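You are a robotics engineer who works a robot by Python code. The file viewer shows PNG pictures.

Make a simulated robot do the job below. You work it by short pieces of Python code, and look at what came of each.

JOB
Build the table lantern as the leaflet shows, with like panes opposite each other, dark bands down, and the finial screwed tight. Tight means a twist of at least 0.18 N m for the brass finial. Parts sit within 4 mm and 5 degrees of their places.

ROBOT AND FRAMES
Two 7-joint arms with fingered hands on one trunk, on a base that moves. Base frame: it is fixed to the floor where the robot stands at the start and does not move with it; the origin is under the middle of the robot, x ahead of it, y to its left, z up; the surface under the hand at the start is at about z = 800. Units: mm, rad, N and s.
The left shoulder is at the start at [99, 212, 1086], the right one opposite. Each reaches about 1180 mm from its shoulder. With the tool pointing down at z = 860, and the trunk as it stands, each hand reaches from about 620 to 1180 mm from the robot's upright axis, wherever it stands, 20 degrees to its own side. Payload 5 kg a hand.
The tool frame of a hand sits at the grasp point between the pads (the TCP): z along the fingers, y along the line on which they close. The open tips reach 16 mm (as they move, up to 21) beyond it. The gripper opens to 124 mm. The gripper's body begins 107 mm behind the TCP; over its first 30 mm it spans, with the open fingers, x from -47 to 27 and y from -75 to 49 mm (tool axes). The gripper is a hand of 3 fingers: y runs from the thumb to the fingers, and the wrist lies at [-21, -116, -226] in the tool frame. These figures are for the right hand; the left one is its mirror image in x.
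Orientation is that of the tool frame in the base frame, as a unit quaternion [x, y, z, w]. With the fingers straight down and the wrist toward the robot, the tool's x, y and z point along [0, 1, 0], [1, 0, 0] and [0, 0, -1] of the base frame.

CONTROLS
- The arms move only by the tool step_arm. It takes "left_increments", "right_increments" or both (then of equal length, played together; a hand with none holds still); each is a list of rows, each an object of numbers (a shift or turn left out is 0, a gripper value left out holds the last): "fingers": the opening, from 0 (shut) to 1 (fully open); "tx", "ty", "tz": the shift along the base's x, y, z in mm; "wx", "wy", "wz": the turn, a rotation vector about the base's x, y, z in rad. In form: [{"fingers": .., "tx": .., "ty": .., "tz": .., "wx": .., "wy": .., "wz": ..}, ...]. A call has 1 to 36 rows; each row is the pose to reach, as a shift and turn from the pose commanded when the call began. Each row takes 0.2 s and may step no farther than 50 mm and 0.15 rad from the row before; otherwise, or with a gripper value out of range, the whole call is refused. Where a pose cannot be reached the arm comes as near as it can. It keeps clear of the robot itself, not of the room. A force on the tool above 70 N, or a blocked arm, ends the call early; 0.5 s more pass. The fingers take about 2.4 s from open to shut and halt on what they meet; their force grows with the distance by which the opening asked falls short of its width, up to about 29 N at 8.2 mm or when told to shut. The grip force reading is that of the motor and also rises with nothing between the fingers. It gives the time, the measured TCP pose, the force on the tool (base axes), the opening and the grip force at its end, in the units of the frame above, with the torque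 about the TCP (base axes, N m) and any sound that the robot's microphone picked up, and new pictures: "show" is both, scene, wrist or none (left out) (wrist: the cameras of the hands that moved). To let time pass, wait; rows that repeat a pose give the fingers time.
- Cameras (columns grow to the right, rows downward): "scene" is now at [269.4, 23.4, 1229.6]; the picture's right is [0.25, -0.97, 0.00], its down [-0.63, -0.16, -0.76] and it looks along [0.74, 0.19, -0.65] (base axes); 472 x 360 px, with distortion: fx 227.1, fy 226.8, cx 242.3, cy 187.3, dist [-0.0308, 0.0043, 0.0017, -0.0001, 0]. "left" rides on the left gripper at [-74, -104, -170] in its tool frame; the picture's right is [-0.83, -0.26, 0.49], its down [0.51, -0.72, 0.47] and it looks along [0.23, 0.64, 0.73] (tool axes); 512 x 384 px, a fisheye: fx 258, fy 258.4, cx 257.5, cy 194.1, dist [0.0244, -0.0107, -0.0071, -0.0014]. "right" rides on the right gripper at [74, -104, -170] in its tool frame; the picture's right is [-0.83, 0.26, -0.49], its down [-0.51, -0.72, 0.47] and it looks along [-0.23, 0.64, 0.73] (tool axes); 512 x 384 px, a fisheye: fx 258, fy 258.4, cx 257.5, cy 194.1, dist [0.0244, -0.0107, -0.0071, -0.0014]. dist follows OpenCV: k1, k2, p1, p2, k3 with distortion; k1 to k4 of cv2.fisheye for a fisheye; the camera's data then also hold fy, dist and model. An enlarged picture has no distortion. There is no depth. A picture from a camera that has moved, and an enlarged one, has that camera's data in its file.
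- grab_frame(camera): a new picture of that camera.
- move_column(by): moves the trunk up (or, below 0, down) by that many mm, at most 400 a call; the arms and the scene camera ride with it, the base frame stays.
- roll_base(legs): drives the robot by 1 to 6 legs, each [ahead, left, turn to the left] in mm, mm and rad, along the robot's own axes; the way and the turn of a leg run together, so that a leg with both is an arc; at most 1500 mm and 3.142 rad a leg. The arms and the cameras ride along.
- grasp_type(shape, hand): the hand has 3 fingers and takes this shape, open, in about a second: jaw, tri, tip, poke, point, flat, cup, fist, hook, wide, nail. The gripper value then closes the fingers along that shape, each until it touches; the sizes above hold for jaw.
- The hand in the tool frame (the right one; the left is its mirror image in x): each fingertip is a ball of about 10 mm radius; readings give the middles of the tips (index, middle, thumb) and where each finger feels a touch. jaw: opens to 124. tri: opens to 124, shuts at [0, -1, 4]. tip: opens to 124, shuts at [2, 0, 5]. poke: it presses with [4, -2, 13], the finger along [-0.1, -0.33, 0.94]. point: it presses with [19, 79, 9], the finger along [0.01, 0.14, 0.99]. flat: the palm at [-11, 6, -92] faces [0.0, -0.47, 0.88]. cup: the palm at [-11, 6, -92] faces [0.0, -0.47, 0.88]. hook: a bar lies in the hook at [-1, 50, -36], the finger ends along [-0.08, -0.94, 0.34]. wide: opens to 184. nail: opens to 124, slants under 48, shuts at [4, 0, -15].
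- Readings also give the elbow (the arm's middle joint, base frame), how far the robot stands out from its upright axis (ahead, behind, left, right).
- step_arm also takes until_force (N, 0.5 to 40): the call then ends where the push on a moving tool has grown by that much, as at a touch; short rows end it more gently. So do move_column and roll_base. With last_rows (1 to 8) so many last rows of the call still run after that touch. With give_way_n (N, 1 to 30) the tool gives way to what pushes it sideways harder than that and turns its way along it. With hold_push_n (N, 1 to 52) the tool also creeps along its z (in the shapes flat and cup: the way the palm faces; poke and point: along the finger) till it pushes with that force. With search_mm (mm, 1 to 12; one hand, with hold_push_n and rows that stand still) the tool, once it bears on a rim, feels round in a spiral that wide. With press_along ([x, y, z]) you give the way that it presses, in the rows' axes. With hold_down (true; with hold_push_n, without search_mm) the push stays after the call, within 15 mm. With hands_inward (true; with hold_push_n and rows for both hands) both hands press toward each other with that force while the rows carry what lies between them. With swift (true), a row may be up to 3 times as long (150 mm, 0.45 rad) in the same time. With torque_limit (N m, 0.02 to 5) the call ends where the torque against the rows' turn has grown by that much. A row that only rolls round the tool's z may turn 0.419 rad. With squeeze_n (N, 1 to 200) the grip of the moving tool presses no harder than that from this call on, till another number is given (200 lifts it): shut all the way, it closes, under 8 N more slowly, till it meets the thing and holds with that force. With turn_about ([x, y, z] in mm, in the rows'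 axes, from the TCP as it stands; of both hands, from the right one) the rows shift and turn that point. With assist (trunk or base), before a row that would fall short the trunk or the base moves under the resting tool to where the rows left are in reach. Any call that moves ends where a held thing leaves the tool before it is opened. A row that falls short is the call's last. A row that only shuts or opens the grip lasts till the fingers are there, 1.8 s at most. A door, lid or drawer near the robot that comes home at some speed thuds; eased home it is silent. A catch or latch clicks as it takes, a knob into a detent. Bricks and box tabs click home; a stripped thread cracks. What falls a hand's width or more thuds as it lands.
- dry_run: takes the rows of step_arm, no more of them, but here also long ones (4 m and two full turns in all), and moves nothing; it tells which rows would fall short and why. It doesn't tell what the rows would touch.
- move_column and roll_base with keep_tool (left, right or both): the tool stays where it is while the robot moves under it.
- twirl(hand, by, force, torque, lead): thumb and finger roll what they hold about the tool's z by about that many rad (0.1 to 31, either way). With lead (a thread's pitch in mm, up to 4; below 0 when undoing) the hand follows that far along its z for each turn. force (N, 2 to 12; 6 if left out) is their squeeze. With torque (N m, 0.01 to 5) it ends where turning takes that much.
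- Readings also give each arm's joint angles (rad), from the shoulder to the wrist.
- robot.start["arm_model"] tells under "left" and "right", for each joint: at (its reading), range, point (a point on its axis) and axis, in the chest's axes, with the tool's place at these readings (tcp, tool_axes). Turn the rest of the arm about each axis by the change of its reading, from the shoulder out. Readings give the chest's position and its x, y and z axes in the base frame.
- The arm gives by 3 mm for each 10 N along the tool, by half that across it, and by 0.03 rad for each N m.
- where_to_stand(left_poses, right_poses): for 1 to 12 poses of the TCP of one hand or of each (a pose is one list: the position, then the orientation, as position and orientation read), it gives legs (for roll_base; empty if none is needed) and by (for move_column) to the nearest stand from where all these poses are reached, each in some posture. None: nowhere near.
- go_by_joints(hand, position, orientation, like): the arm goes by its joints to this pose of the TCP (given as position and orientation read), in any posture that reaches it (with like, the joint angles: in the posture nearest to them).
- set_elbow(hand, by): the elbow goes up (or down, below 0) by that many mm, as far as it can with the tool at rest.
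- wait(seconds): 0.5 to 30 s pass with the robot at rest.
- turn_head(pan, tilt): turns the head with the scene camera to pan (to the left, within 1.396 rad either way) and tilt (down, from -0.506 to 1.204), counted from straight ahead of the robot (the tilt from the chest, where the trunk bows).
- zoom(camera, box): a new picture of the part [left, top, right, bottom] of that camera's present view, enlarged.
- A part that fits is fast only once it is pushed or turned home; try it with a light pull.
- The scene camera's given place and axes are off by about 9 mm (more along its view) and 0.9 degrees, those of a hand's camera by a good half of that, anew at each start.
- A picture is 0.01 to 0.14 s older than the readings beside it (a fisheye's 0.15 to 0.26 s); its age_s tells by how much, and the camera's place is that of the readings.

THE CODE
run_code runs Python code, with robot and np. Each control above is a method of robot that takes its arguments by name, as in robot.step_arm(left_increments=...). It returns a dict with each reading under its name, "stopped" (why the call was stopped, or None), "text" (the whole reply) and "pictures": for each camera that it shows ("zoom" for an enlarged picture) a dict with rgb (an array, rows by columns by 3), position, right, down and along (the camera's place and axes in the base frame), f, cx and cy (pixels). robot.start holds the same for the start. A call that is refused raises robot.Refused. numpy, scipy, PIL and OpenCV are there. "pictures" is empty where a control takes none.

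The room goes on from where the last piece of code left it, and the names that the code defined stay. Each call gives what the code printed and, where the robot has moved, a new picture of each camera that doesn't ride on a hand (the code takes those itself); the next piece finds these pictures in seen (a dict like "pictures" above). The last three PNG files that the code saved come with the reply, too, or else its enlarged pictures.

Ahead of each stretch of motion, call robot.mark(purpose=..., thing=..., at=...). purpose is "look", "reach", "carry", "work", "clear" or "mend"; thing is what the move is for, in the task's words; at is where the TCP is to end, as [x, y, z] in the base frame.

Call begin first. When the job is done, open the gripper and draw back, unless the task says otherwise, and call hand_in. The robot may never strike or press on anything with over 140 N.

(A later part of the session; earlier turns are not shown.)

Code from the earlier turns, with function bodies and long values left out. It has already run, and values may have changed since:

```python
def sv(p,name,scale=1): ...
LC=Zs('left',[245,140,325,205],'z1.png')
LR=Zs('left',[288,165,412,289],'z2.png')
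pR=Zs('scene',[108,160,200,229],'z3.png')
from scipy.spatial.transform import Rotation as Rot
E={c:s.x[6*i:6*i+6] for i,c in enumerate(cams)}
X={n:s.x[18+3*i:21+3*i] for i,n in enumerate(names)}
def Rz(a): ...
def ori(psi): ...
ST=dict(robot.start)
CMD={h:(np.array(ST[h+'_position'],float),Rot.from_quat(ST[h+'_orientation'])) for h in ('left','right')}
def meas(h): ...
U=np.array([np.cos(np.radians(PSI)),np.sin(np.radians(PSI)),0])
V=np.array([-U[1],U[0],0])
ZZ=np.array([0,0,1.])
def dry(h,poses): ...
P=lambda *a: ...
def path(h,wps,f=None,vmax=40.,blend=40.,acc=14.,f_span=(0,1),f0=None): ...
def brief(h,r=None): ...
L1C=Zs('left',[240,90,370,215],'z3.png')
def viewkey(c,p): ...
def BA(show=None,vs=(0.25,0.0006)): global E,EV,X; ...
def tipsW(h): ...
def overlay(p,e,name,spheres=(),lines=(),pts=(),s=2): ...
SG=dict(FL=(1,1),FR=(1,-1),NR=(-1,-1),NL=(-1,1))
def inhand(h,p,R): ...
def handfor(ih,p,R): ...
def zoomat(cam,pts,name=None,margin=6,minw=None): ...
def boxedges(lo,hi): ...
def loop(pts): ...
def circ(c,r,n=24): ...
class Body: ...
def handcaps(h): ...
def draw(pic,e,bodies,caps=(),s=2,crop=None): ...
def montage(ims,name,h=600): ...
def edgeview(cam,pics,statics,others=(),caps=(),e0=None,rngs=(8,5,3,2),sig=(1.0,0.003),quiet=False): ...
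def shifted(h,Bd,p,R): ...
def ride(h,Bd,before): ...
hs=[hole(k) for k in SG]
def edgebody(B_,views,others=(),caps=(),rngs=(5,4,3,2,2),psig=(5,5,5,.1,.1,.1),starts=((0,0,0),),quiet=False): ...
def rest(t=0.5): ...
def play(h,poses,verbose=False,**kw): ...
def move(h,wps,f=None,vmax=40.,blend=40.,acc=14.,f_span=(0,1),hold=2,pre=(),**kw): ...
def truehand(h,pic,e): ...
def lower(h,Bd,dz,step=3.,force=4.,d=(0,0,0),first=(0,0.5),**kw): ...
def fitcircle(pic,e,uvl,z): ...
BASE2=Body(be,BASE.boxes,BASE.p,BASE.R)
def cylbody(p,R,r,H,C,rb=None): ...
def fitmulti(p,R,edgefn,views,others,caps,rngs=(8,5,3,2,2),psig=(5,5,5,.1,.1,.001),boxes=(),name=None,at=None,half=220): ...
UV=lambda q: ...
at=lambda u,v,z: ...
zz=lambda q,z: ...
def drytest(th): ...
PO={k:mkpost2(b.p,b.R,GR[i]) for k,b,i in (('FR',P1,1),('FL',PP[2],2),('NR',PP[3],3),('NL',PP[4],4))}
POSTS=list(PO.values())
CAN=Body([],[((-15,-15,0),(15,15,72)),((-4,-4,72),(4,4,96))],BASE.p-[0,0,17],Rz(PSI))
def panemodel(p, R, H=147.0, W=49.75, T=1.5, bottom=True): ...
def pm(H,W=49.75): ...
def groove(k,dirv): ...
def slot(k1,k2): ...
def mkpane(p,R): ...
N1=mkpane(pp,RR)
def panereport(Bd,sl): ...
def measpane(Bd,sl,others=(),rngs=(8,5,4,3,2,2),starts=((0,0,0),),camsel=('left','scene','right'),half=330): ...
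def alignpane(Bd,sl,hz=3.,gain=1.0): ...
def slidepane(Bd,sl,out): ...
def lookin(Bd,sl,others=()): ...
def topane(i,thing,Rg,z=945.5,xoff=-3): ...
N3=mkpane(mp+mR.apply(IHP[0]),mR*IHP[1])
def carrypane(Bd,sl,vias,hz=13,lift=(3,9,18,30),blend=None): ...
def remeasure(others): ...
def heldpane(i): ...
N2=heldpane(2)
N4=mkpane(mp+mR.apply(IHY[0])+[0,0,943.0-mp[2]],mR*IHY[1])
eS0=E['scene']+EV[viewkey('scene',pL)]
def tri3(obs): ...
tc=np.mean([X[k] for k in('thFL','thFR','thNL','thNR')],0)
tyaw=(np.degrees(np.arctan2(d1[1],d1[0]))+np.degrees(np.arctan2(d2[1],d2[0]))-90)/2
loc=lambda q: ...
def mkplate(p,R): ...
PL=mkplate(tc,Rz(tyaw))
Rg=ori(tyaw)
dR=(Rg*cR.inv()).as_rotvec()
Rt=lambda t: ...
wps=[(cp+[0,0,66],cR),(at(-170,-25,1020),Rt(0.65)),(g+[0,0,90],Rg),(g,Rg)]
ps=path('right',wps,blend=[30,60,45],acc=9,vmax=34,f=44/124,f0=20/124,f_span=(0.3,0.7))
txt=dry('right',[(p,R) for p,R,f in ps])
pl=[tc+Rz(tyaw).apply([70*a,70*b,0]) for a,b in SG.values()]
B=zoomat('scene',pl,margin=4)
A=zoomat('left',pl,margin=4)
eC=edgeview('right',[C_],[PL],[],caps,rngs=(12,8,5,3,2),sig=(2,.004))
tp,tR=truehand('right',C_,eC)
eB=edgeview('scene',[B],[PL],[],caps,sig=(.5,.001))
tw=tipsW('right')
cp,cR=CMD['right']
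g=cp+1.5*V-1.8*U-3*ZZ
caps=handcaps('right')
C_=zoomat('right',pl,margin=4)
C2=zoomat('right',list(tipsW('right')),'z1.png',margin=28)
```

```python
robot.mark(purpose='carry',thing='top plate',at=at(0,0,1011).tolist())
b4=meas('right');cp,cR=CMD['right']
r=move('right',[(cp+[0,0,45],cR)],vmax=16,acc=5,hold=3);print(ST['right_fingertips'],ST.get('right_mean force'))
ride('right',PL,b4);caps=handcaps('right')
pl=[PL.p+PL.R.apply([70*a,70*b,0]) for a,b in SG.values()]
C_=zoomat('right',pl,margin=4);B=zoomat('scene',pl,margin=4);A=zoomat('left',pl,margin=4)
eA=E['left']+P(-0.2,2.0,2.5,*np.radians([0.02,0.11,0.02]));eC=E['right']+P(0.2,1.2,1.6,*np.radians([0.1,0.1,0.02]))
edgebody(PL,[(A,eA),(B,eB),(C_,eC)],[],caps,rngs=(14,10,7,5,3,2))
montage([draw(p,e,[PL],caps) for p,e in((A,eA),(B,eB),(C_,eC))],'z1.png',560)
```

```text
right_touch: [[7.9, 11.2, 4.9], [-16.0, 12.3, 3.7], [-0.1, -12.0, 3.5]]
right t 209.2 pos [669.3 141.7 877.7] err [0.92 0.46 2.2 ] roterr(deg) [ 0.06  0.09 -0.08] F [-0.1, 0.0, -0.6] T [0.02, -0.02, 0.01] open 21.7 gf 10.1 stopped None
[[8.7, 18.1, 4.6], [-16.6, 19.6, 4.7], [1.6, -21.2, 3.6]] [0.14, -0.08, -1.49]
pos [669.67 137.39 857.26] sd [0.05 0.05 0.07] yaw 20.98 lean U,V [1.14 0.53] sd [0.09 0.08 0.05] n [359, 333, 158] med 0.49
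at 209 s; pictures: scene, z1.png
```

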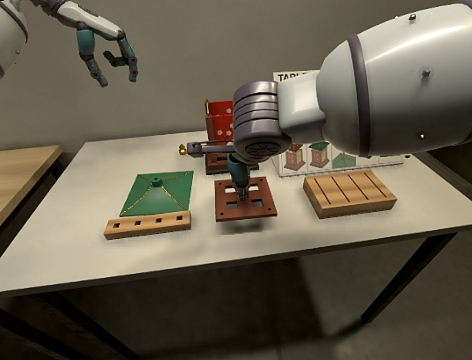

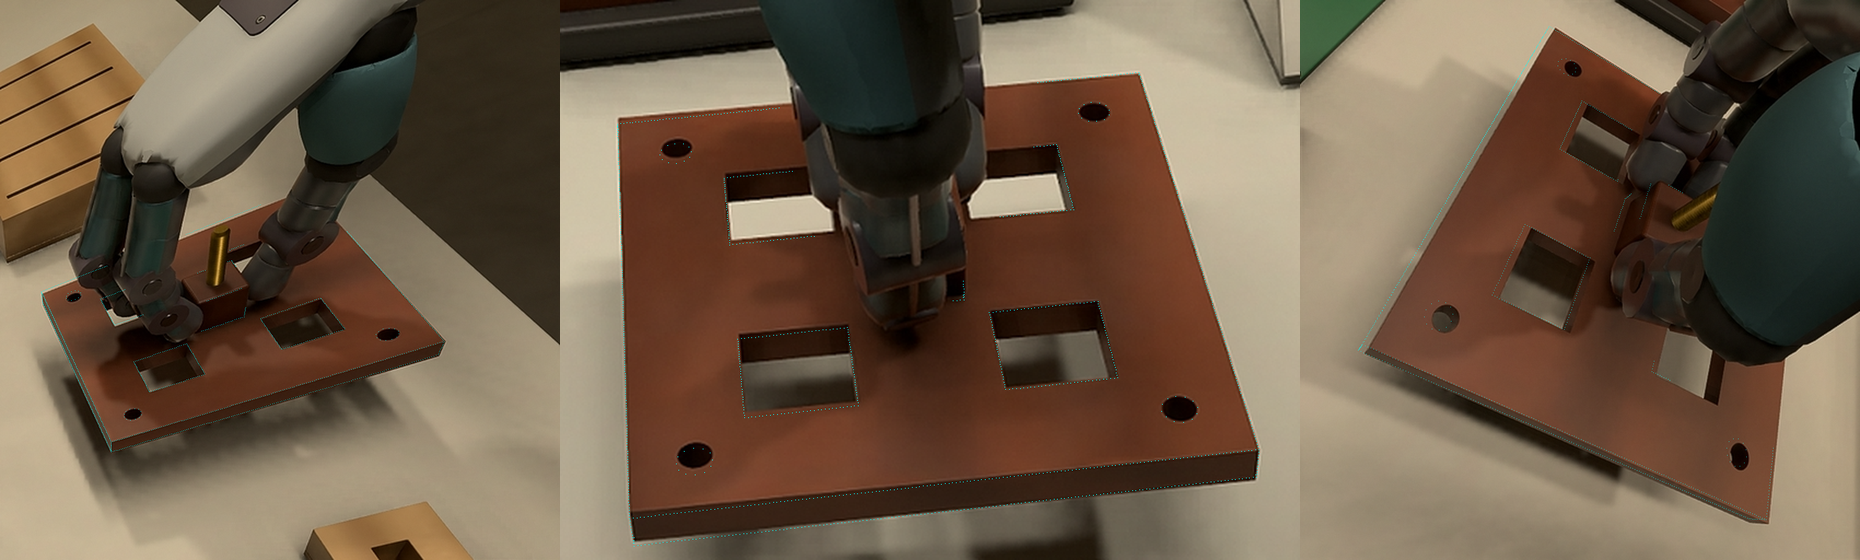

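```python
pins={k:b.p+b.R.apply([0,0,148.6]) for k,b in PO.items()}
pc=np.mean(list(pins.values()),0)
d1=pins['FL']+pins['FR']-pins['NL']-pins['NR'];d2=pins['FL']+pins['NL']-pins['FR']-pins['NR']
pyaw=(np.degrees(np.arctan2(d1[1],d1[0]))+np.degrees(np.arctan2(d2[1],d2[0]))-90)/2;print(UV(pc),pyaw)
ih=inhand('right',PL.p,PL.R);hp,hR=handfor(ih,pc+[0,0,9+9+7],Rz(pyaw));cp,cR=CMD['right']
ps=path('right',[(zz(cp+15*U,hp[2]+22),cR),(hp+[0,0,18],hR),(hp,hR)],blend=[85,17],vmax=32,acc=8)
txt=dry('right',[(p,R) for p,R,f in ps]);print(txt.split('\n')[0]);assert 'every row' in txt
print(np.array([UV(p+R.apply(ih[0])) for p,R,f in ps]).round(0).tolist())
play('right',ps+[ps[-1]]*3)
mp,mR=meas('right');PL.p=mp+mR.apply(ih[0]);PL.R=mR*ih[1]
PANES=[N1,N2,N3,N4]
def measplate(rngs=(10,7,5,3,2,2)):
    caps=handcaps('right')+handcaps('left');vw=[]
    pl=[PL.p+PL.R.apply([70*a,70*b,0]) for a,b in SG.values()]
    for cam in ('left','scene','right'):
        pics=[zoomat(cam,pl+hs,margin=4),zoomat(cam,pl+[q-[0,0,30] for q in pl],margin=3)]
        e=edgeview(cam,pics,[BASE2]+POSTS,[PL,CAN]+PANES,caps,sig=(1.5,0.003) if cam!='scene' else (0.5,0.001),e0={'left':eA,'right':eC,'scene':eB}[cam])
        vw+=[(p,e) for p in pics]
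    edgebody(PL,vw,POSTS+PANES,caps,rngs=rngs)
    off={k:UV(PL.p+PL.R.apply([55.05*a,55.05*b,-9]))-UV(pins[k]) for k,(a,b) in SG.items()};print(off)
    montage([draw(p,e,[PL]+POSTS+[Body(circ((0,0,0),.1,3),b.boxes,b.p,b.R) for b in PANES],caps) for p,e in vw[1::2]],'z1.png',600)
    return off,vw
off,vw=measplate()
```

```text
[ -0.24  -0.11 983.15] 22.87523698984836
every row is in reach
[[-253.0, -8.0, 863.0], [-252.0, -8.0, 878.0], [-250.0, -8.0, 900.0], [-247.0, -8.0, 930.0], [-244.0, -8.0, 960.0], [-235.0, -8.0, 989.0], [-215.0, -7.0, 1012.0], [-188.0, -6.0, 1025.0], [-159.0, -5.0, 1029.0], [-128.0, -4.0, 1028.0], [-98.0, -3.0, 1028.0], [-68.0, -2.0, 1027.0], [-41.0, -1.0, 1027.0], [-20.0, -1.0, 1026.0], [-5.0, -0.0, 1023.0], [-1.0, -0.0, 1013.0], [-0.0, -0.0, 1008.0]]
right_touch: [[6.7, 11.7, 4.7], [-15.4, 11.5, 3.6], [0.4, -11.5, 3.3]]
right t 213.3 pos [ 901.1  247.6 1028.4] err [ 2.58  0.64 -0.25] roterr(deg) [ 0.    0.18 -0.24] F [-0.1, 0.0, -1.4] T [-0.01, -0.02, 0.03] open 21.0 gf 10.0 stopped None
left view [0.9  2.43 2.62] [ 0.09 -0.01 -0.08] n 552 med px 0.25
scene view [-0.    0.27  0.74] [-0.05 -0.    0.02] n 540 med px 0.27
right view [ 0.45  0.06 -0.02] [ 0.1  -0.11  0.09] n 493 med px 0.25
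pos [ 902.47  242.53 1007.83] sd [0.04 0.03 0.04] yaw 21.31 lean U,V [-0.88 -0.85] sd [0.04 0.04 0.03] n [350, 337, 401, 381, 277, 273] med 0.48
{'FL': array([ 4.17, -3.01, 17.37]), 'FR': array([ 1.11, -2.88, 15.75]), 'NR': array([ 1.45, -0.06, 13.98]), 'NL': array([ 4.69, -0.14, 15.65])}
at 213 s; pictures: scene, z1.png
```

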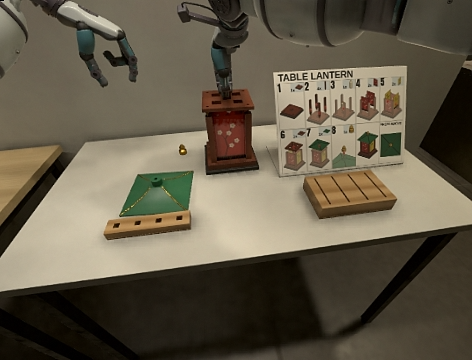

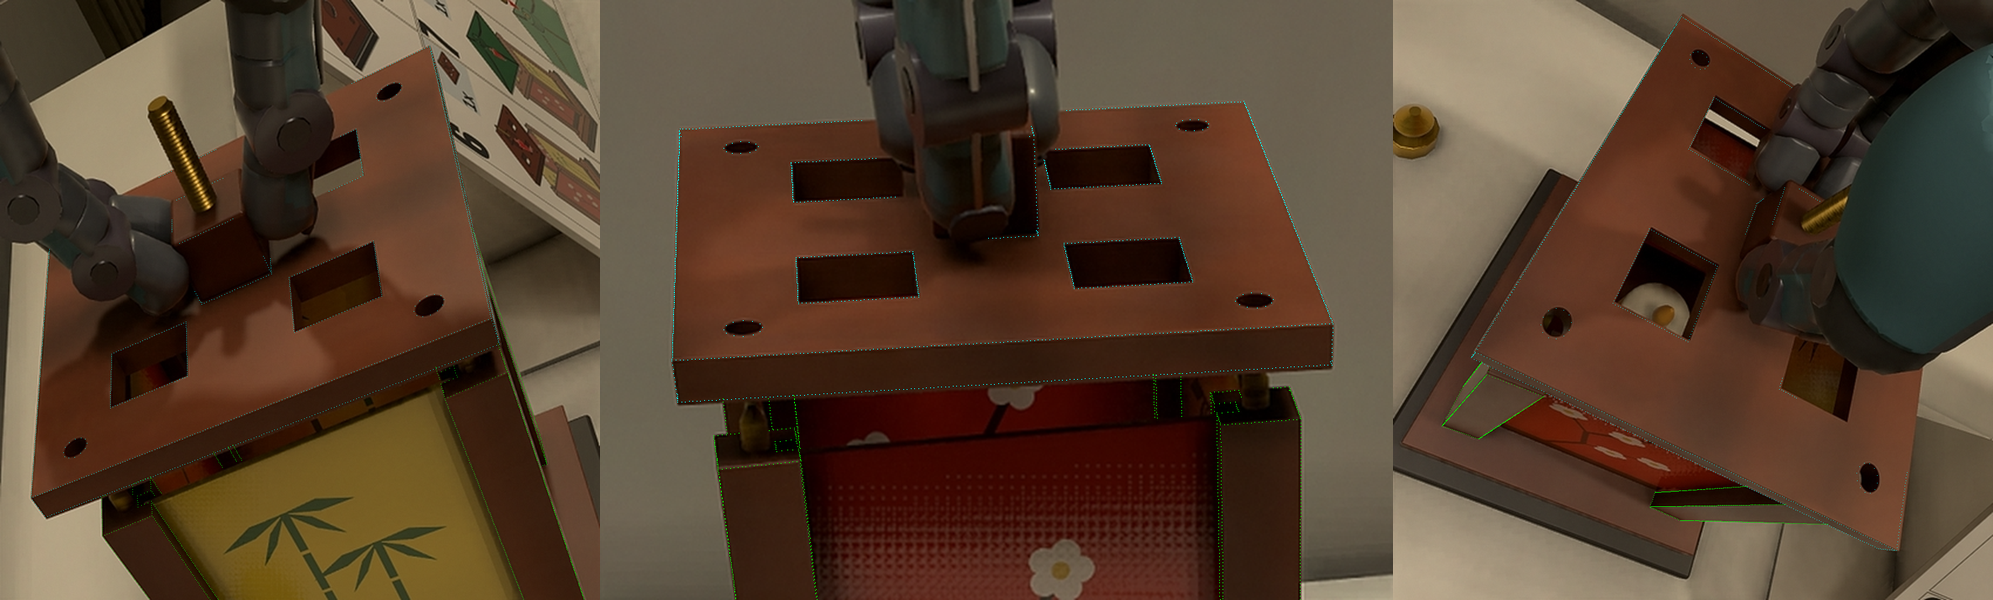

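```python
eA,eB,eC=vw[0][1],vw[2][1],vw[4][1]
tgt=pc+[0,0,9+11.5]
hp,hR=shifted('right',PL,tgt+(PL.p-tgt)*[.15,.15,0],Rz(pyaw));cp,cR=CMD['right'];dR=(hR*cR.inv()).as_rotvec()
play('right',[(cp+(hp-cp)*t,Rot.from_rotvec(dR*t)*cR,None) for t in (0.4,0.8,1,1,1,1)])
PL.p=tgt;PL.R=Rz(pyaw)
off,vw=measplate()
```

```text
right_touch: [[7.5, 12.5, 5.3], [-15.3, 11.1, 4.6], [-0.2, -11.6, 2.2]]
right t 214.6 pos [ 897.6  248.7 1025.4] err [1.74 0.98 1.03] roterr(deg) [ 0.11 -0.18 -0.31] F [-0.7, 0.1, -1.5] T [0.02, -0.03, 0.01] open 21.0 gf 10.1 stopped None
left view [0.86 2.15 2.62] [ 0.08 -0.   -0.05] n 494 med px 0.24
scene view [0.04 0.49 0.5 ] [-0.07  0.    0.01] n 533 med px 0.28
right view [ 0.99 -0.31  0.77] [ 0.16 -0.05  0.1 ] n 438 med px 0.24
pos [ 899.17  243.73 1003.51] sd [0.03 0.03 0.04] yaw 22.78 lean U,V [-0.14 -0.07] sd [0.04 0.04 0.03] n [360, 352, 409, 387, 277, 279] med 0.49
{'FL': array([ 0.12,  0.69, 11.58]), 'FR': array([-0.15,  0.77, 11.5 ]), 'NR': array([ 0.13,  0.76, 11.12]), 'NL': array([ 0.58,  0.73, 11.25])}
at 215 s; pictures: scene, z1.png
```

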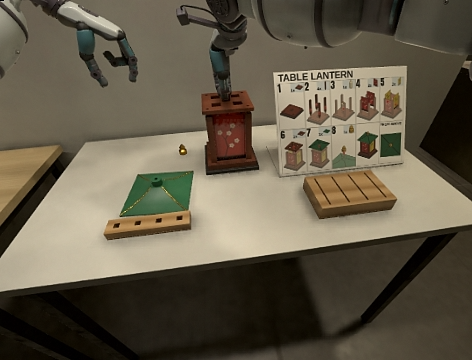

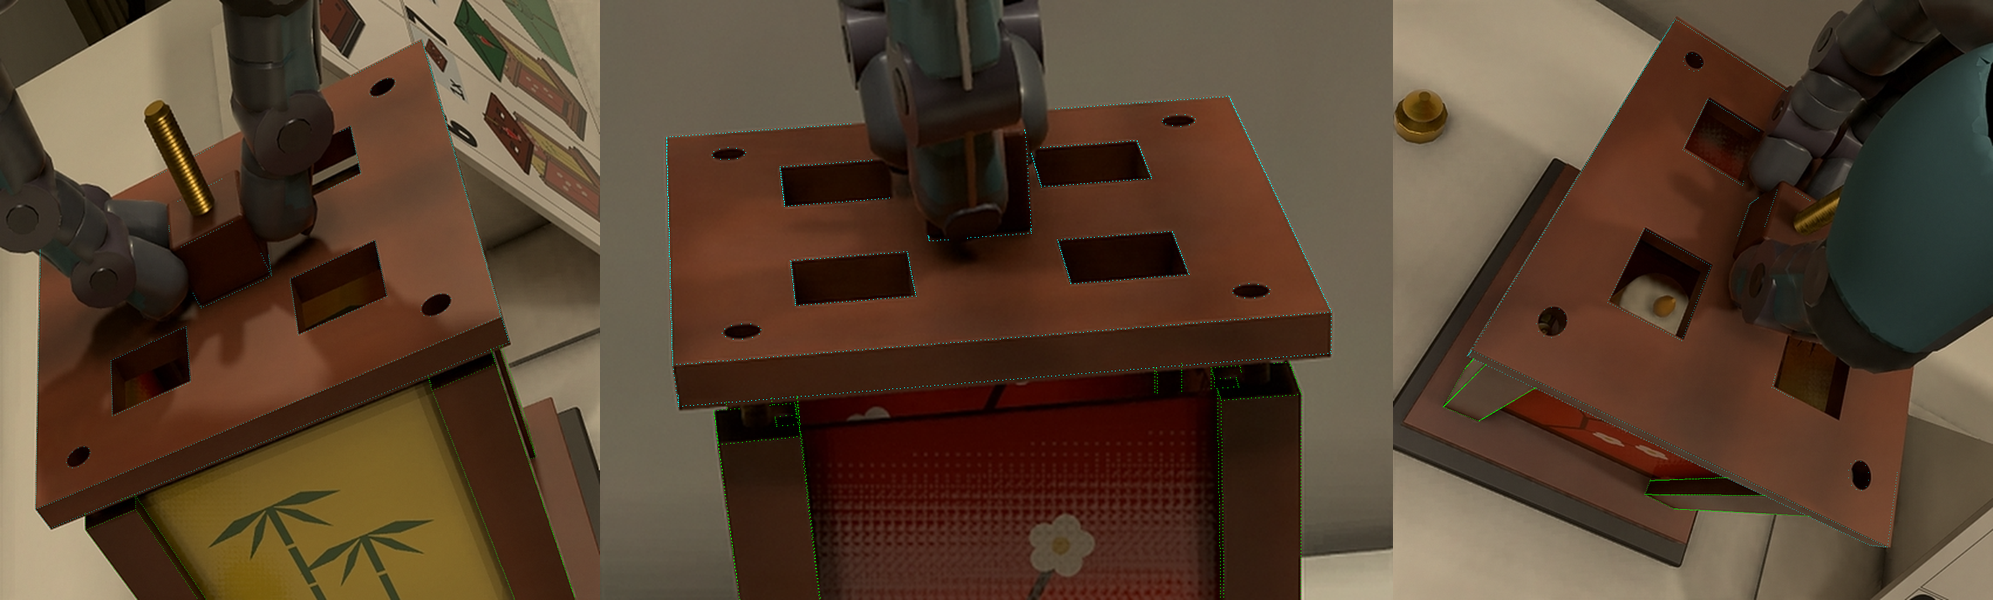

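```python
eA,eB,eC=vw[0][1],vw[2][1],vw[4][1]
z0=CMD['right'][0][2]
r=lower('right',None,17,d=-0.6*V-0.1*U,step=2,force=5.0,first=(0.5,))
rest(0.5);brief('right')
PL.p=pc+[0,0,9.2]
off,vw=measplate()
```

```text
right_touch: [[7.3, 11.2, 4.3], [-15.4, 11.0, 3.6], [0.4, -12.4, 2.8]]
right t 217.1 pos [ 897.5  246.8 1014.4] err [ 1.5  -0.33 -0.03] roterr(deg) [ 0.11 -0.18 -0.31] F [-0.3, 1.3, -0.4] T [-0.03, -0.02, 0.0] open 21.2 gf 9.9 stopped stopped in row 10 (right hand): the force on the tool changed by as much as was asked; the commanded pose now lies on the row's line, as far along as the tool got
went down 11.0
right t 217.7 pos [ 897.5  246.8 1014.4] err [ 1.5  -0.33 -0.03] roterr(deg) [ 0.11 -0.18 -0.31] F [-0.4, 0.2, 0.2] T [-0.01, 0.01, -0.03] open 21.2 gf 10.1 stopped None
left view [-1.64  1.12  2.  ] [-0.05  0.21 -0.06] n 412 med px 0.22
scene view [-0.11 -0.07  0.3 ] [-0. -0. -0.] n 380 med px 0.28
right view [-0.12 -0.45  0.38] [-0.02 -0.01  0.08] n 402 med px 0.24
pos [898.81 242.86 994.64] sd [0.03 0.03 0.04] yaw 22.97 lean U,V [ 0.06 -0.01] sd [0.04 0.04 0.03] n [358, 356, 403, 389, 293, 292] med 0.26
{'FL': array([-0.77,  0.2 ,  2.47]), 'FR': array([-0.67,  0.28,  2.51]), 'NR': array([-0.39, -0.09,  2.5 ]), 'NL': array([-0.31, -0.12,  2.51])}
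at 218 s; pictures: scene, z1.png
```

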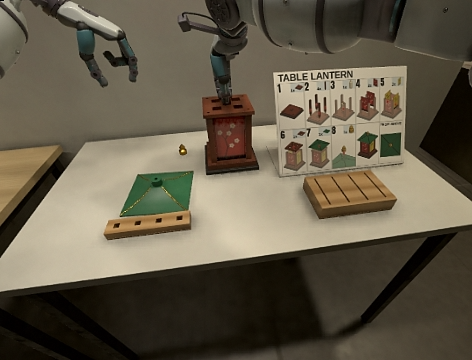

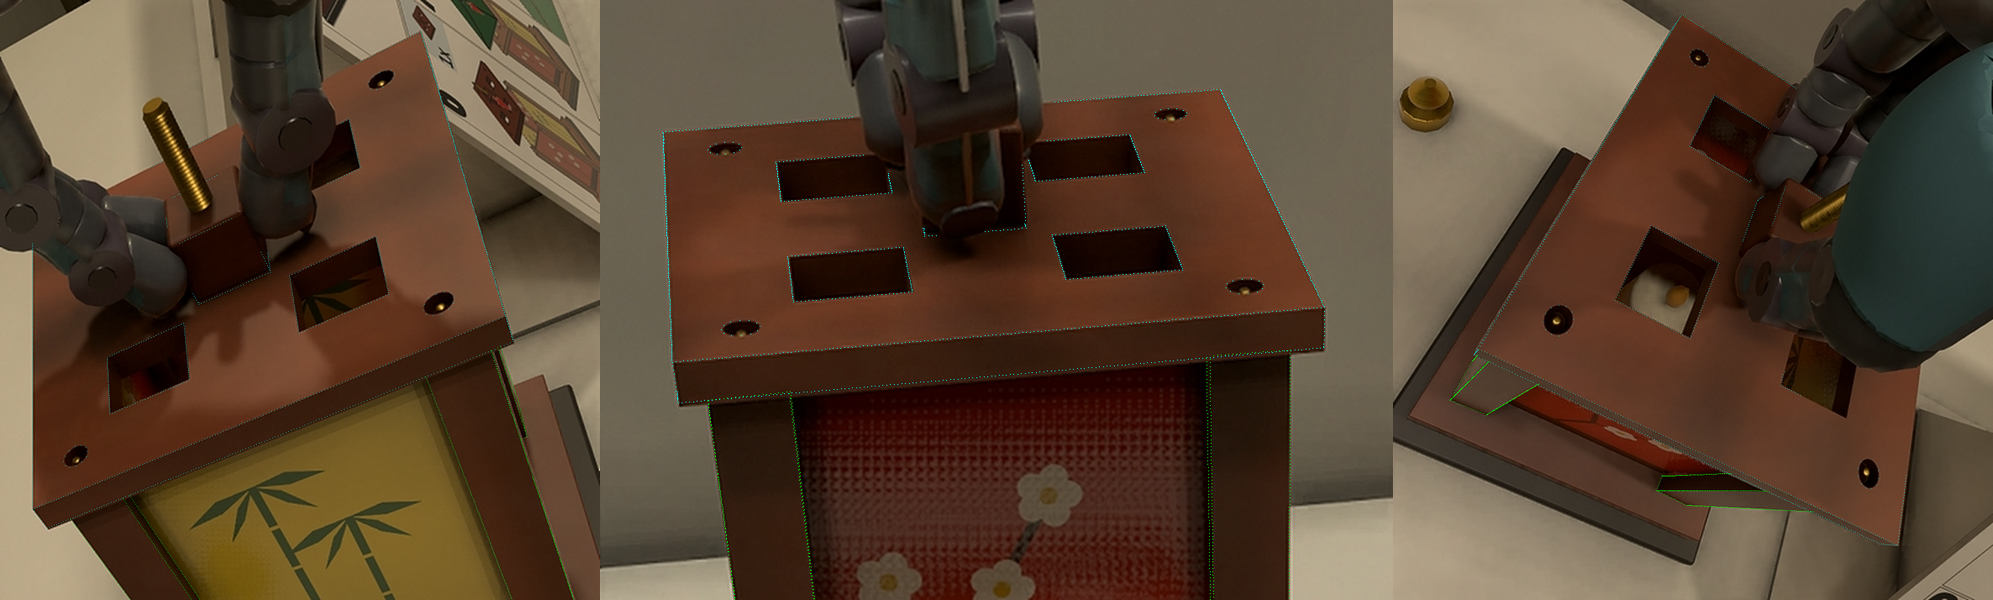

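```python
robot.mark(purpose='work',thing='top plate',at=(CMD['right'][0]-[0,0,2]).tolist())
cp,cR=CMD['right']
r=play('right',[(cp,cR,None)]*6,hold_push_n=12,verbose=True)
CMD['right']=(zz(cp,meas('right')[0][2]),cR)
rest(0.5);brief('right')
eA,eB,eC=vw[0][1],vw[2][1],vw[4][1]
off,vw=measplate()
```

```text
t: 219.1
left_position: [815.7, 517.5, 1075.5]
left_orientation: [0.939, 0.344, -0.003, 0.0]
left_ft_force: [-0.5, -0.5, -0.1]
left_mean force: [-0.13, 0.15, 0.15]
left_ft_torque: [-0.01, 0.0, 0.0]
left_opening: 52.0
left_grasp_force: 0.0
left_shape: tip
left_fingertips: [[0.0, 34.8, 5.2], [13.1, -3.9, -56.9], [-0.7, -37.3, 4.0]]
left_joint angles: [2.091, 1.018, -0.843, 1.18, 1.698, -1.644, -0.672]
left_elbow: [373.9, 606.4, 1079.4]
right_position: [897.3, 248.5, 1010.1]
right_orientation: [0.542, 0.84, 0.002, 0.002]
right_ft_force: [1.6, 1.5, 9.9]
right_mean force: [0.38, 0.47, 6.36]
right_ft_torque: [-0.02, 0.05, 0.05]
right_opening: 20.2
right_grasp_force: 10.0
right_shape: jaw
right_fingertips: [[7.6, 18.8, 4.6], [-15.3, 19.3, 5.0], [0.2, -19.6, 2.7]]
right_touch: [[6.3, 12.3, 5.0], [-15.5, 11.0, 4.9], [0.9, -14.9, 5.0]]
right_joint angles: [2.485, 0.035, -1.698, 1.129, 1.443, -1.084, 0.761]
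right_elbow: [561.4, -193.4, 1217.2]
right joints allow a turn about the tool's z of: [1.396, -1.222]
trunk travel left (down, up): [-275.0, 288.0]
robot x, y, heading: [-1.0, 0.1, 0.0]
stands out: [970.0, 298.0, 728.0, 284.0]
chest position: [81.4, 1.1, 1098.6]
chest axes: [[0.8079, 0.0001, -0.5893], [0.0, 1.0, 0.0001], [0.5893, -0.0001, 0.8079]]
head pan, tilt: [0.25, 0.705]
right t 219.1 pos [ 897.3  248.5 1010.1] err [0. 0. 0.] roterr(deg) [0. 0. 0.] F [1.6, 1.5, 9.9] T [-0.02, 0.05, 0.05] open 20.2 gf 10.0 stopped None
right t 219.6 pos [ 897.3  248.4 1010.1] err [1.3  1.27 0.  ] roterr(deg) [ 0.17 -0.08 -0.25] F [0.4, 1.9, 8.7] T [0.02, 0.05, 0.07] open 20.1 gf 10.3 stopped None
left view [-0.29 -0.11  2.07] [-0.02  0.04 -0.02] n 412 med px 0.23
scene view [-0.01 -0.22 -0.12] [ 0.01 -0.01  0.02] n 403 med px 0.29
right view [ 1.25 -1.22  0.86] [ 0.09 -0.    0.07] n 409 med px 0.23
pos [898.57 242.64 994.95] sd [0.03 0.03 0.04] yaw 22.72 lean U,V [0.   0.17] sd [0.04 0.04 0.03] n [344, 341, 381, 381, 286, 287] med 0.49
{'FL': array([-0.83, -0.18,  2.65]), 'FR': array([-1.21, -0.1 ,  3.04]), 'NR': array([-0.93,  0.01,  2.92]), 'NL': array([-0.37, -0.02,  2.59])}
at 220 s; pictures: scene, z1.png
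```

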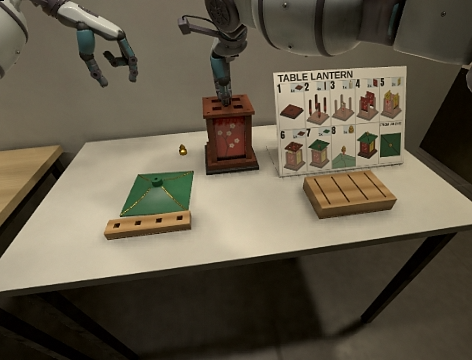

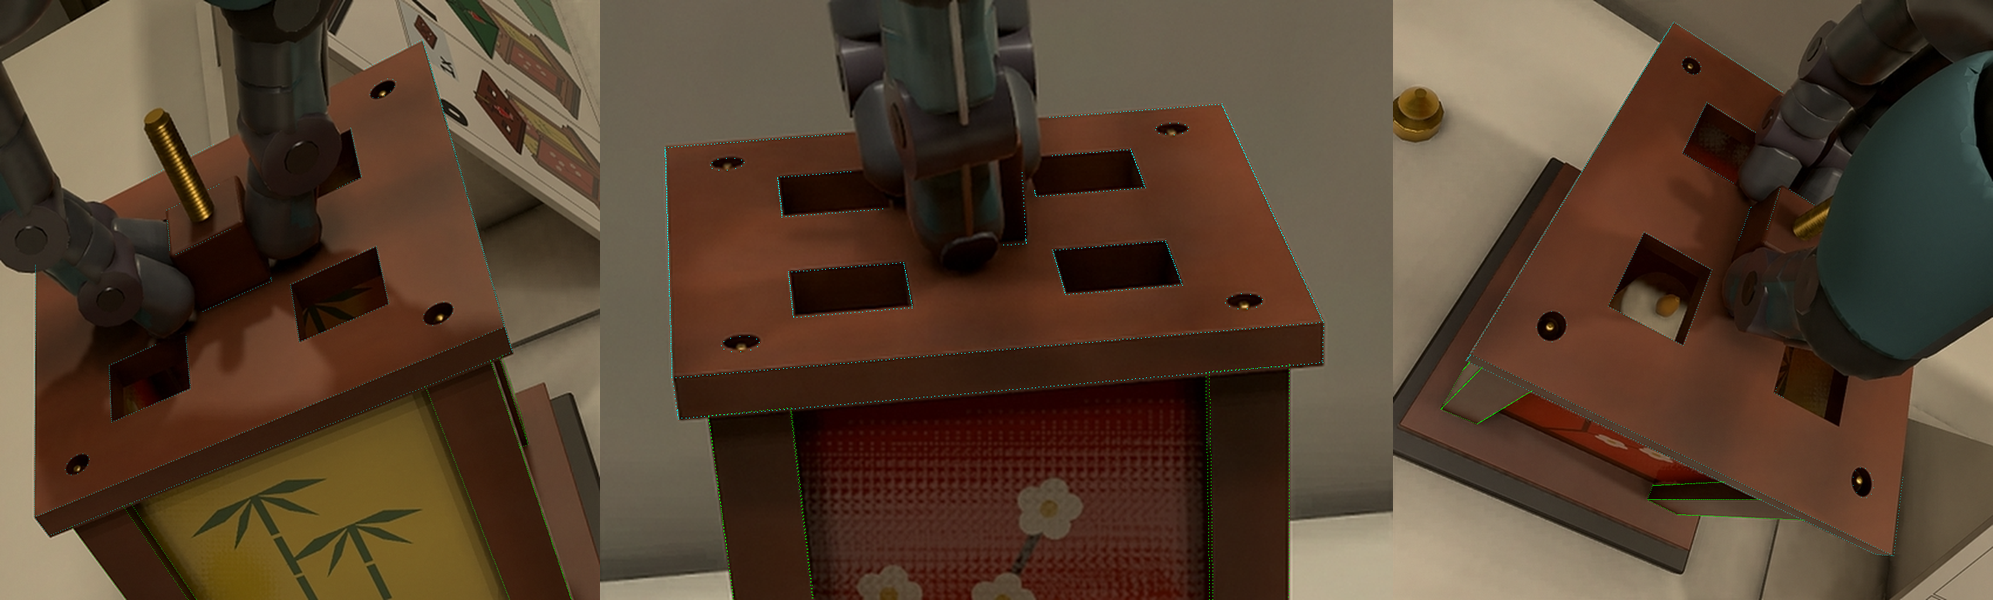

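```python
cp,cR=CMD['right'];parkR=(P(785,-5,1085),ori(45))
robot.mark(purpose='clear',thing='top plate',at=parkR[0].tolist())
play('right',[(cp+[0,0,2],cR,44/124)])
wps=[(zz(cp,1112),cR),parkR]
ps=path('right',wps,blend=[32],acc=10,vmax=34);txt=dry('right',[(p,R) for p,R,f in ps]);print(txt.split('\n')[0]);assert 'every row' in txt
play('right',ps+[ps[-1]]*3)
eC=E['right']+P(0.2,1.0,1.4,*np.radians([0.1,0.05,0.04]))
PL.edges=mkplate(PL.p,PL.R).edges
PL.edges=[(np.where(a==-9,-9.8,a),np.where(b==-9,-9.8,b)) for a,b in PL.edges]
off,vw=measplate()
sp=PL.p+[0,0,56]
A=zoomat('left',[sp,PL.p],margin=6);B=zoomat('scene',[sp,PL.p],margin=6);C_=zoomat('right',[sp,PL.p],margin=6)
def studedges(p,R,C): return circ((0,0,33.8),3.6,12)+cylbody(p,R,4.0,34,C)[-2:]
sb,sR=fitmulti(PL.p+[0,0,22],Rz(0),studedges,[(A,vw[0][1]),(B,vw[2][1]),(C_,vw[4][1])],[],[],name='z2.png',at=PL.p+[0,0,40],half=200,psig=(2,2,2,.005,.005,.001),rngs=(6,4,3,2))
print(UV(sb),UV(PL.p))
```

```text
right_touch: [[7.8, 15.1, 8.5], [-13.8, 13.3, 7.6], [3.4, -19.4, 11.0]]
right t 220.2 pos [ 897.7  248.  1010. ] err [ 1.7   0.87 -2.1 ] roterr(deg) [ 0.23  0.01 -0.31] F [-1.0, 0.4, 6.3] T [0.0, 0.11, 0.0] open 22.5 gf 0.1 stopped None
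every row is in reach
right t 224.0 pos [ 785.5   -5.3 1081.2] err [ 0.5 -0.3 -3.8] roterr(deg) [ 0.04  0.11 -0.18] F [0.0, 0.0, 0.2] T [0.02, 0.0, 0.02] open 46.5 gf 0.1 stopped None
left view [ 0.97 -0.69 -0.29] [-0.04 -0.06  0.06] n 408 med px 0.23
scene view [-0.1  -0.35  0.42] [ 0.   -0.    0.01] n 407 med px 0.46
right view [ 0.3  -1.28  0.15] [0.03 0.1  0.17] n 568 med px 0.48
pos [899.04 242.62 995.16] sd [0.03 0.02 0.02] yaw 23.16 lean U,V [0.05 0.01] sd [0.03 0.03 0.03] n [518, 518, 503, 501, 508, 509] med 0.25
{'FL': array([-0.84,  0.07,  2.97]), 'FR': array([-0.36,  0.15,  3.05]), 'NR': array([-0.08, -0.59,  3.03]), 'NL': array([-0.37, -0.62,  2.99])}
pos [ 899.11  242.36 1016.69] sd [0.11 0.11 0.12] yaw 0.0 lean U,V [-0.04  0.06] sd [0.24 0.24 0.06] n [39, 42, 39] med 0.65
[  -0.69   -0.62 1016.69] [ -0.65  -0.36 995.16]
at 224 s; pictures: scene, z1.png, z2.png
```

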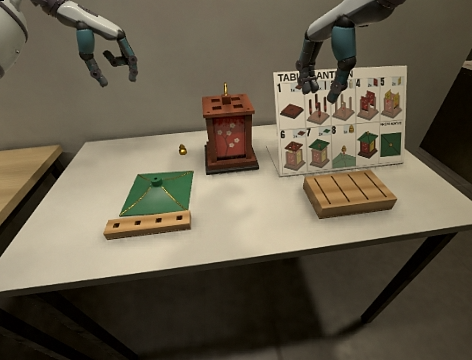

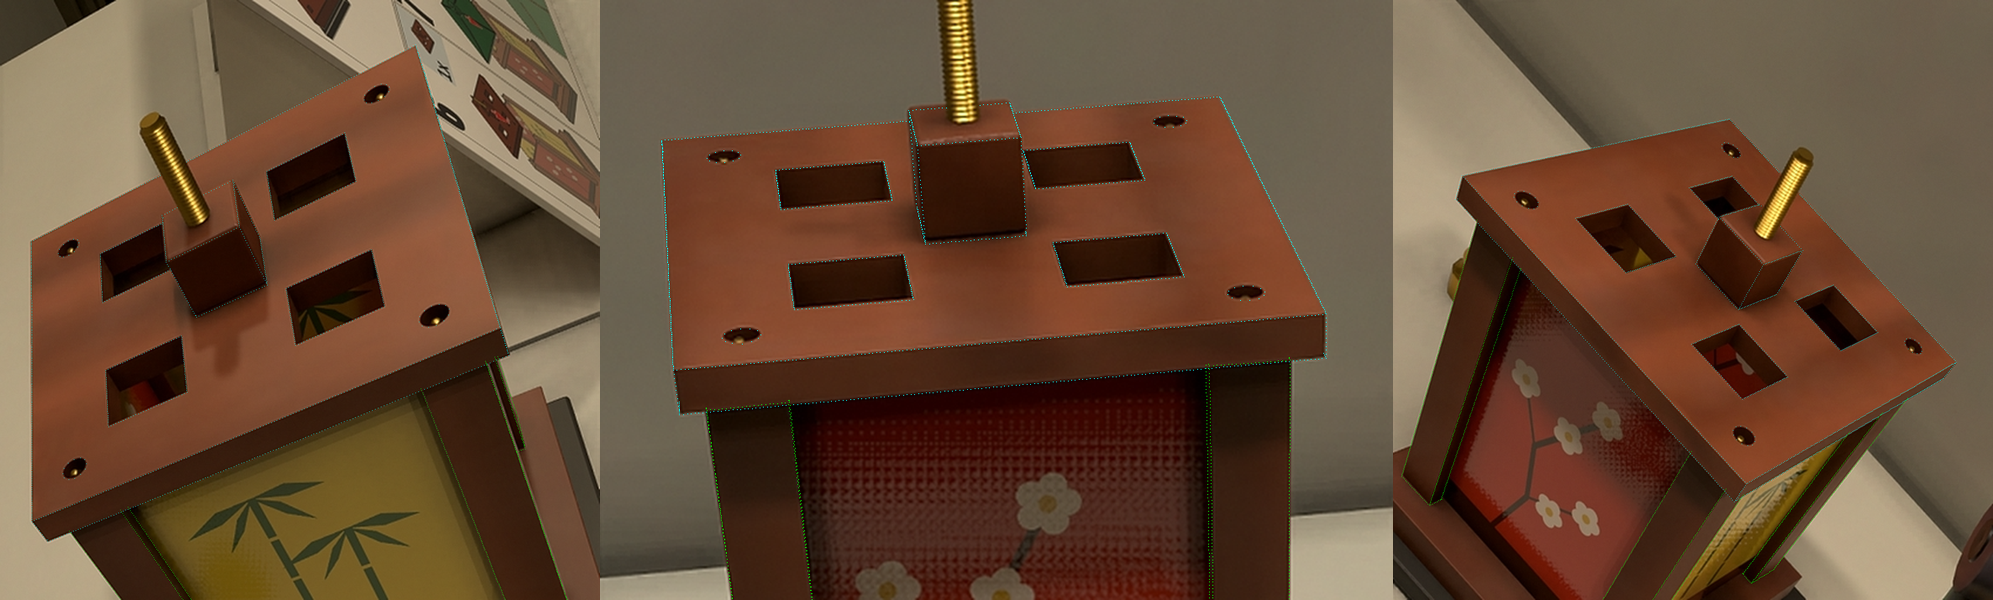

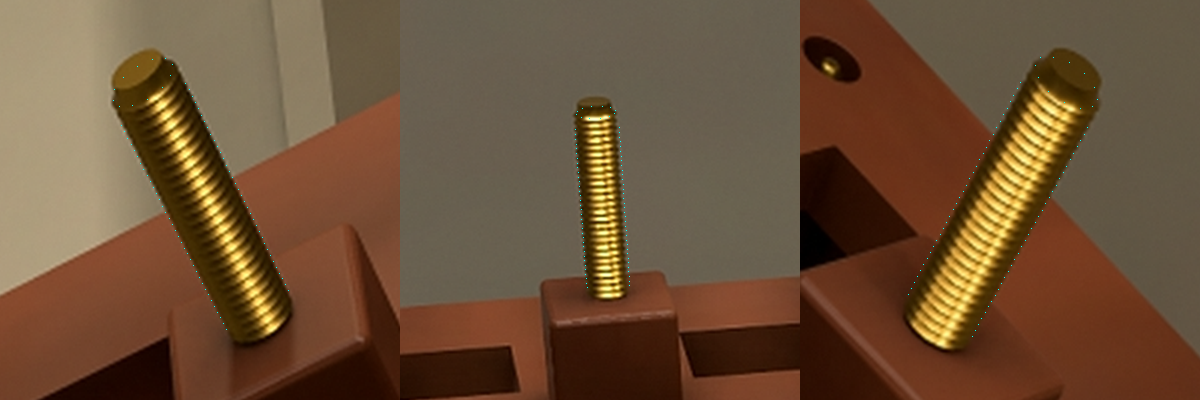

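```python
eA,eB,eC=vw[0][1],vw[2][1],vw[4][1]
e3=E['left']+EV[viewkey('left',L1C)];e4=E['left']+EV[viewkey('left',LR)]
rh=X['roofh']
print('knob',fitcircle(L1C,e3,[(524,800),(545,742),(605,720),(650,740),(657,780),(630,824),(575,840),(538,826)],rh[2]))
print('hole',fitcircle(L1C,e3,[(568,783),(590,760),(610,775),(588,798)],rh[2]))
q=tri3([(L1C,e3,(572,908)),(LR,e4,(426,483))]);print('ridge top NL',q,np.linalg.norm((q-rh)[:2]))
q=tri3([(L1C,e3,(711,840)),(LR,e4,(508,398)),(pR,eS0,(558,281))]);print('ridge top NR',q,np.linalg.norm((q-rh)[:2]))
print([X[k] for k in('rFL','rFR','rNL')])
d1=X['rFL']-X['rNL'];d2=X['rFL']-X['rFR'];print(np.linalg.norm(d1),np.linalg.norm(d2),np.degrees(np.arctan2(d1[1],d1[0])),np.degrees(np.arctan2(d2[1],d2[0]))-90,(X['rFR']+X['rNL'])/2)
for z in (830,833,836): print(z,fitcircle(L1C,e3,[(552,850),(575,871),(605,877),(640,867),(668,842),(680,810)],z))
hp_=[PL.p+PL.R.apply([55*a,55*b,0]) for a,b in((-1,1),)]
A=zoomat('left',hp_,'z1.png',minw=40);C_=zoomat('right',hp_,'z2.png',minw=40)
print('finial base',fitcircle(LC,e4,[(648,398),(653,422),(675,437),(705,441),(735,430),(762,405),(777,375),(772,350)],816),X['fin'])
```

```text
knob (array([688.81, 394.07, 850.82]), np.float64(15.19505955002097))
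hole (array([688.88, 394.23, 850.82]), np.float64(4.749095901905994))
ridge top NL [667.62 404.49 833.57] 23.611026311308795
ridge top NR [678.34 373.42 833.55] 23.48528021559759
[array([745.1 , 507.91, 803.72]), array([802.46, 338.49, 803.84]), array([575.4 , 449.32, 805.32])]
179.53956581739567 178.86478211675097 19.045633134436706 18.703333061858643 [688.93 393.91 804.58]
830 (array([691.25, 395.25, 830.  ]), np.float64(15.25850953630953))
833 (array([689.33, 394.46, 833.  ]), np.float64(15.128376181018597))
836 (array([687.42, 393.66, 836.  ]), np.float64(14.998242825760881))
finial base (array([896.61, 420.68, 816.  ]), np.float64(13.734458147285755)) [897.23 420.52 837.35]
at 224 s; pictures: z1.png, z2.png
```

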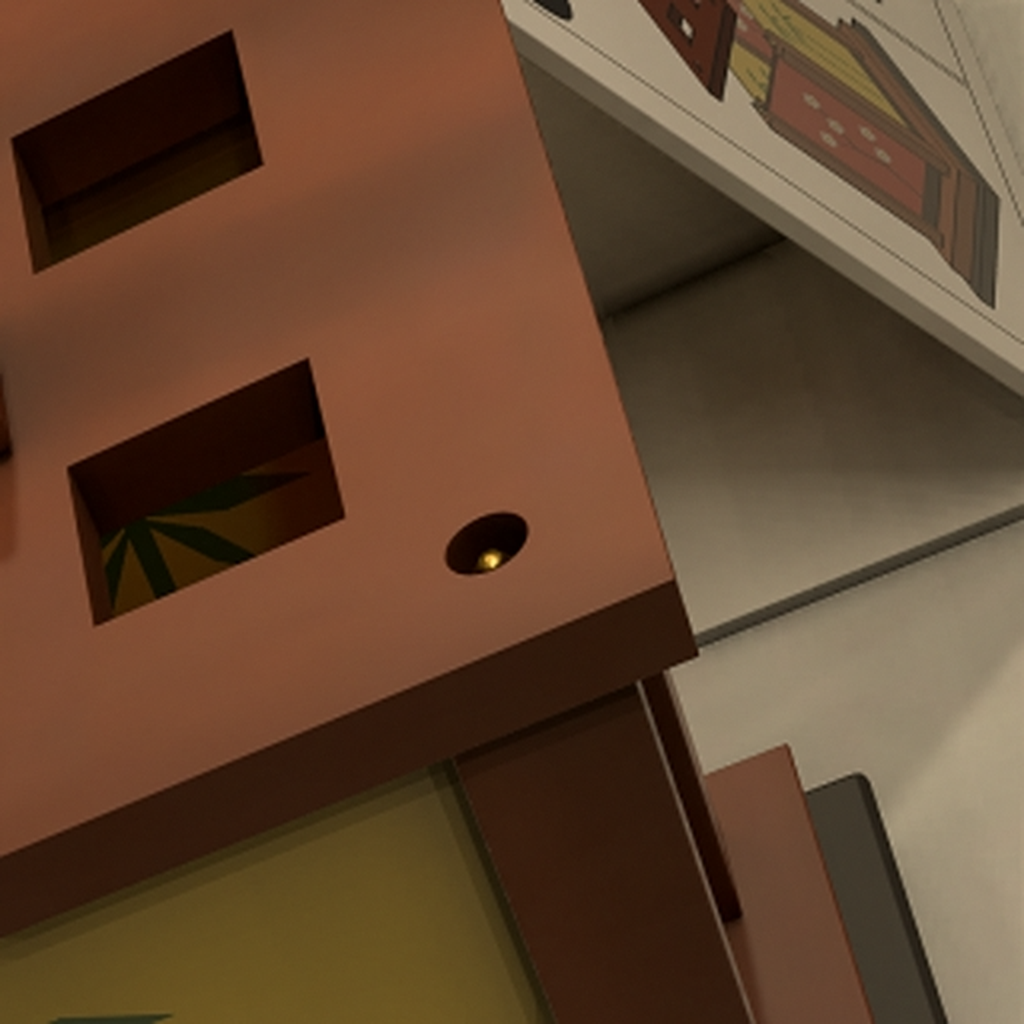

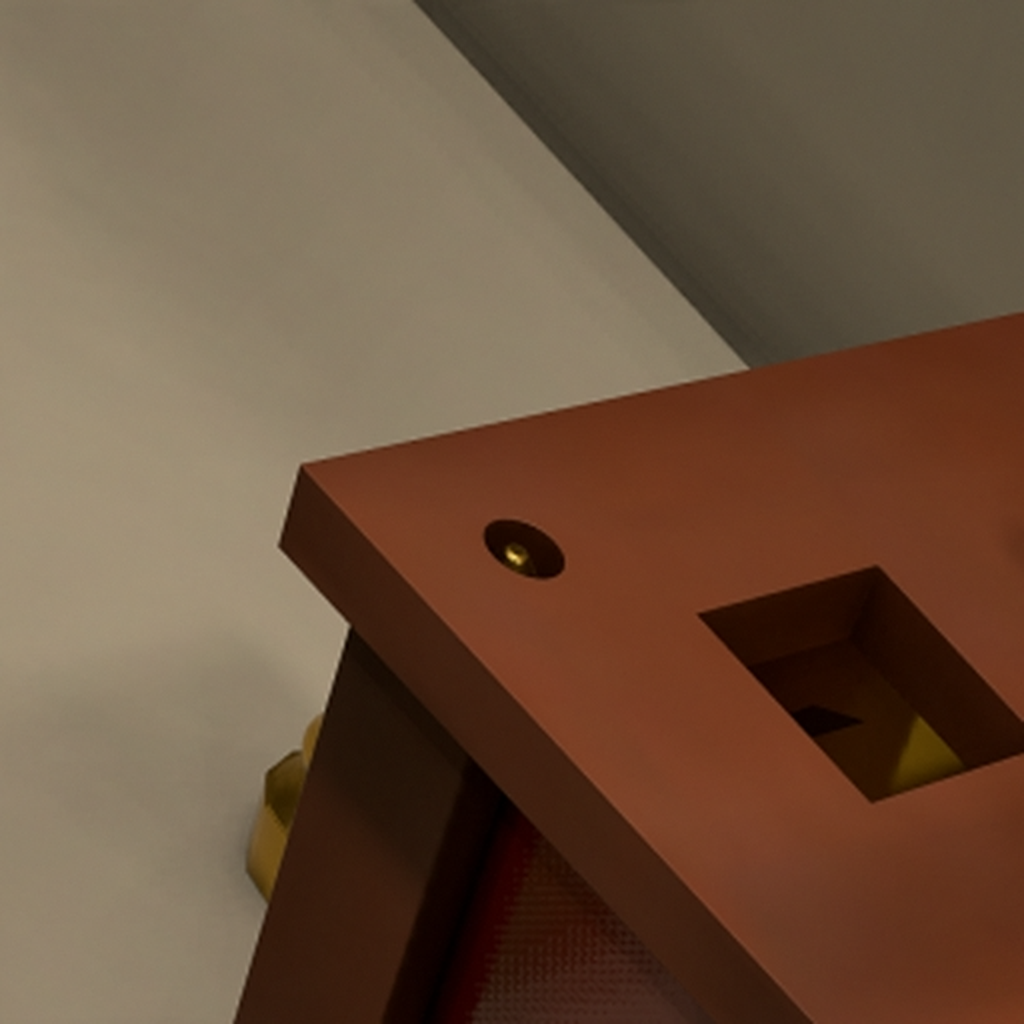

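```python
print('tip depth',tri3([(A,eA,(490,559)),(C_,eC,(516,552))])-tri3([(A,eA,(487,543)),(C_,eC,(524,548))]))
RY=18.9;rc=P(688.85,394.1,850.8)
Rg=ori(RY);g=rc-Rg.apply([0.8,-0.6,0])+1.5*V;g[2]=851
robot.mark(purpose='reach',thing='roof',at=[g[0],g[1],847.5])
wps=[(g+[0,0,110],Rg),(g,Rg)]
ps=path('left',wps,blend=[70],acc=9,vmax=34,f=52/124);txt=dry('left',[(p,R) for p,R,f in ps]);print(txt.split('\n')[0]);assert 'every row' in txt
play('left',ps+[ps[-1]]*3)
def mkroof(p,R):
    # origin: middle of the knob's top
    w=89.9;z=-46.3
    ed=loop([(w*a,w*b,z) for a,b in((1,1),(1,-1),(-1,-1),(-1,1))])+circ((0,0,0),15.15,24)+circ((0,0,0),4.75,12)
    return Body(ed,[((-11,-11,-20),(11,11,-0.1)),((-30,-30,-46),(30,30,-27)),((-55,-55,-46),(55,55,-38))],p,R)
RF=mkroof(rc,Rz(RY));caps=handcaps('left')
rp=[rc+Rz(RY).apply([90*a,90*b,-46]) for a,b in SG.values()]
A=zoomat('left',rp,margin=4);A2=zoomat('left',[rc],margin=35)
eA=edgeview('left',[A,A2],[RF],[],caps,rngs=(12,8,5,3,2),sig=(2,.003));tp,tR=truehand('left',A,eA);print('true',tp,'cmd',CMD['left'][0],'knob in tool',tR.inv().apply(rc-tp),ST['left_fingertips'])
montage([draw(A,eA,[RF],caps),draw(A2,eA,[RF],caps)],'z1.png',800)
G=zoomat('left',[pins['NL'],pins['NR'],pins['FL']],'z2.png',margin=8)
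```

```text
tip depth [-0.17  0.82 -1.27]
every row is in reach
left t 227.8 pos [691.8 391.5 851.3] err [ 2.71 -3.42  0.3 ] roterr(deg) [-0.29 -0.21  0.06] F [-0.3, 0.2, -0.1] T [-0.04, -0.02, 0.02] open 52.0 gf 0.1 stopped None
left view [0.66 0.11 1.86] [-0.06  0.07 -0.12] n 132 med px 0.19
true [692.3  392.19 850.92] cmd [689.09 394.92 851.  ] knob in tool [ 2.93 -2.64  0.11] [[0.0, 34.8, 5.2], [13.1, -3.9, -56.9], [-0.7, -37.3, 4.0]]
at 228 s; pictures: scene, z1.png, z2.png
```

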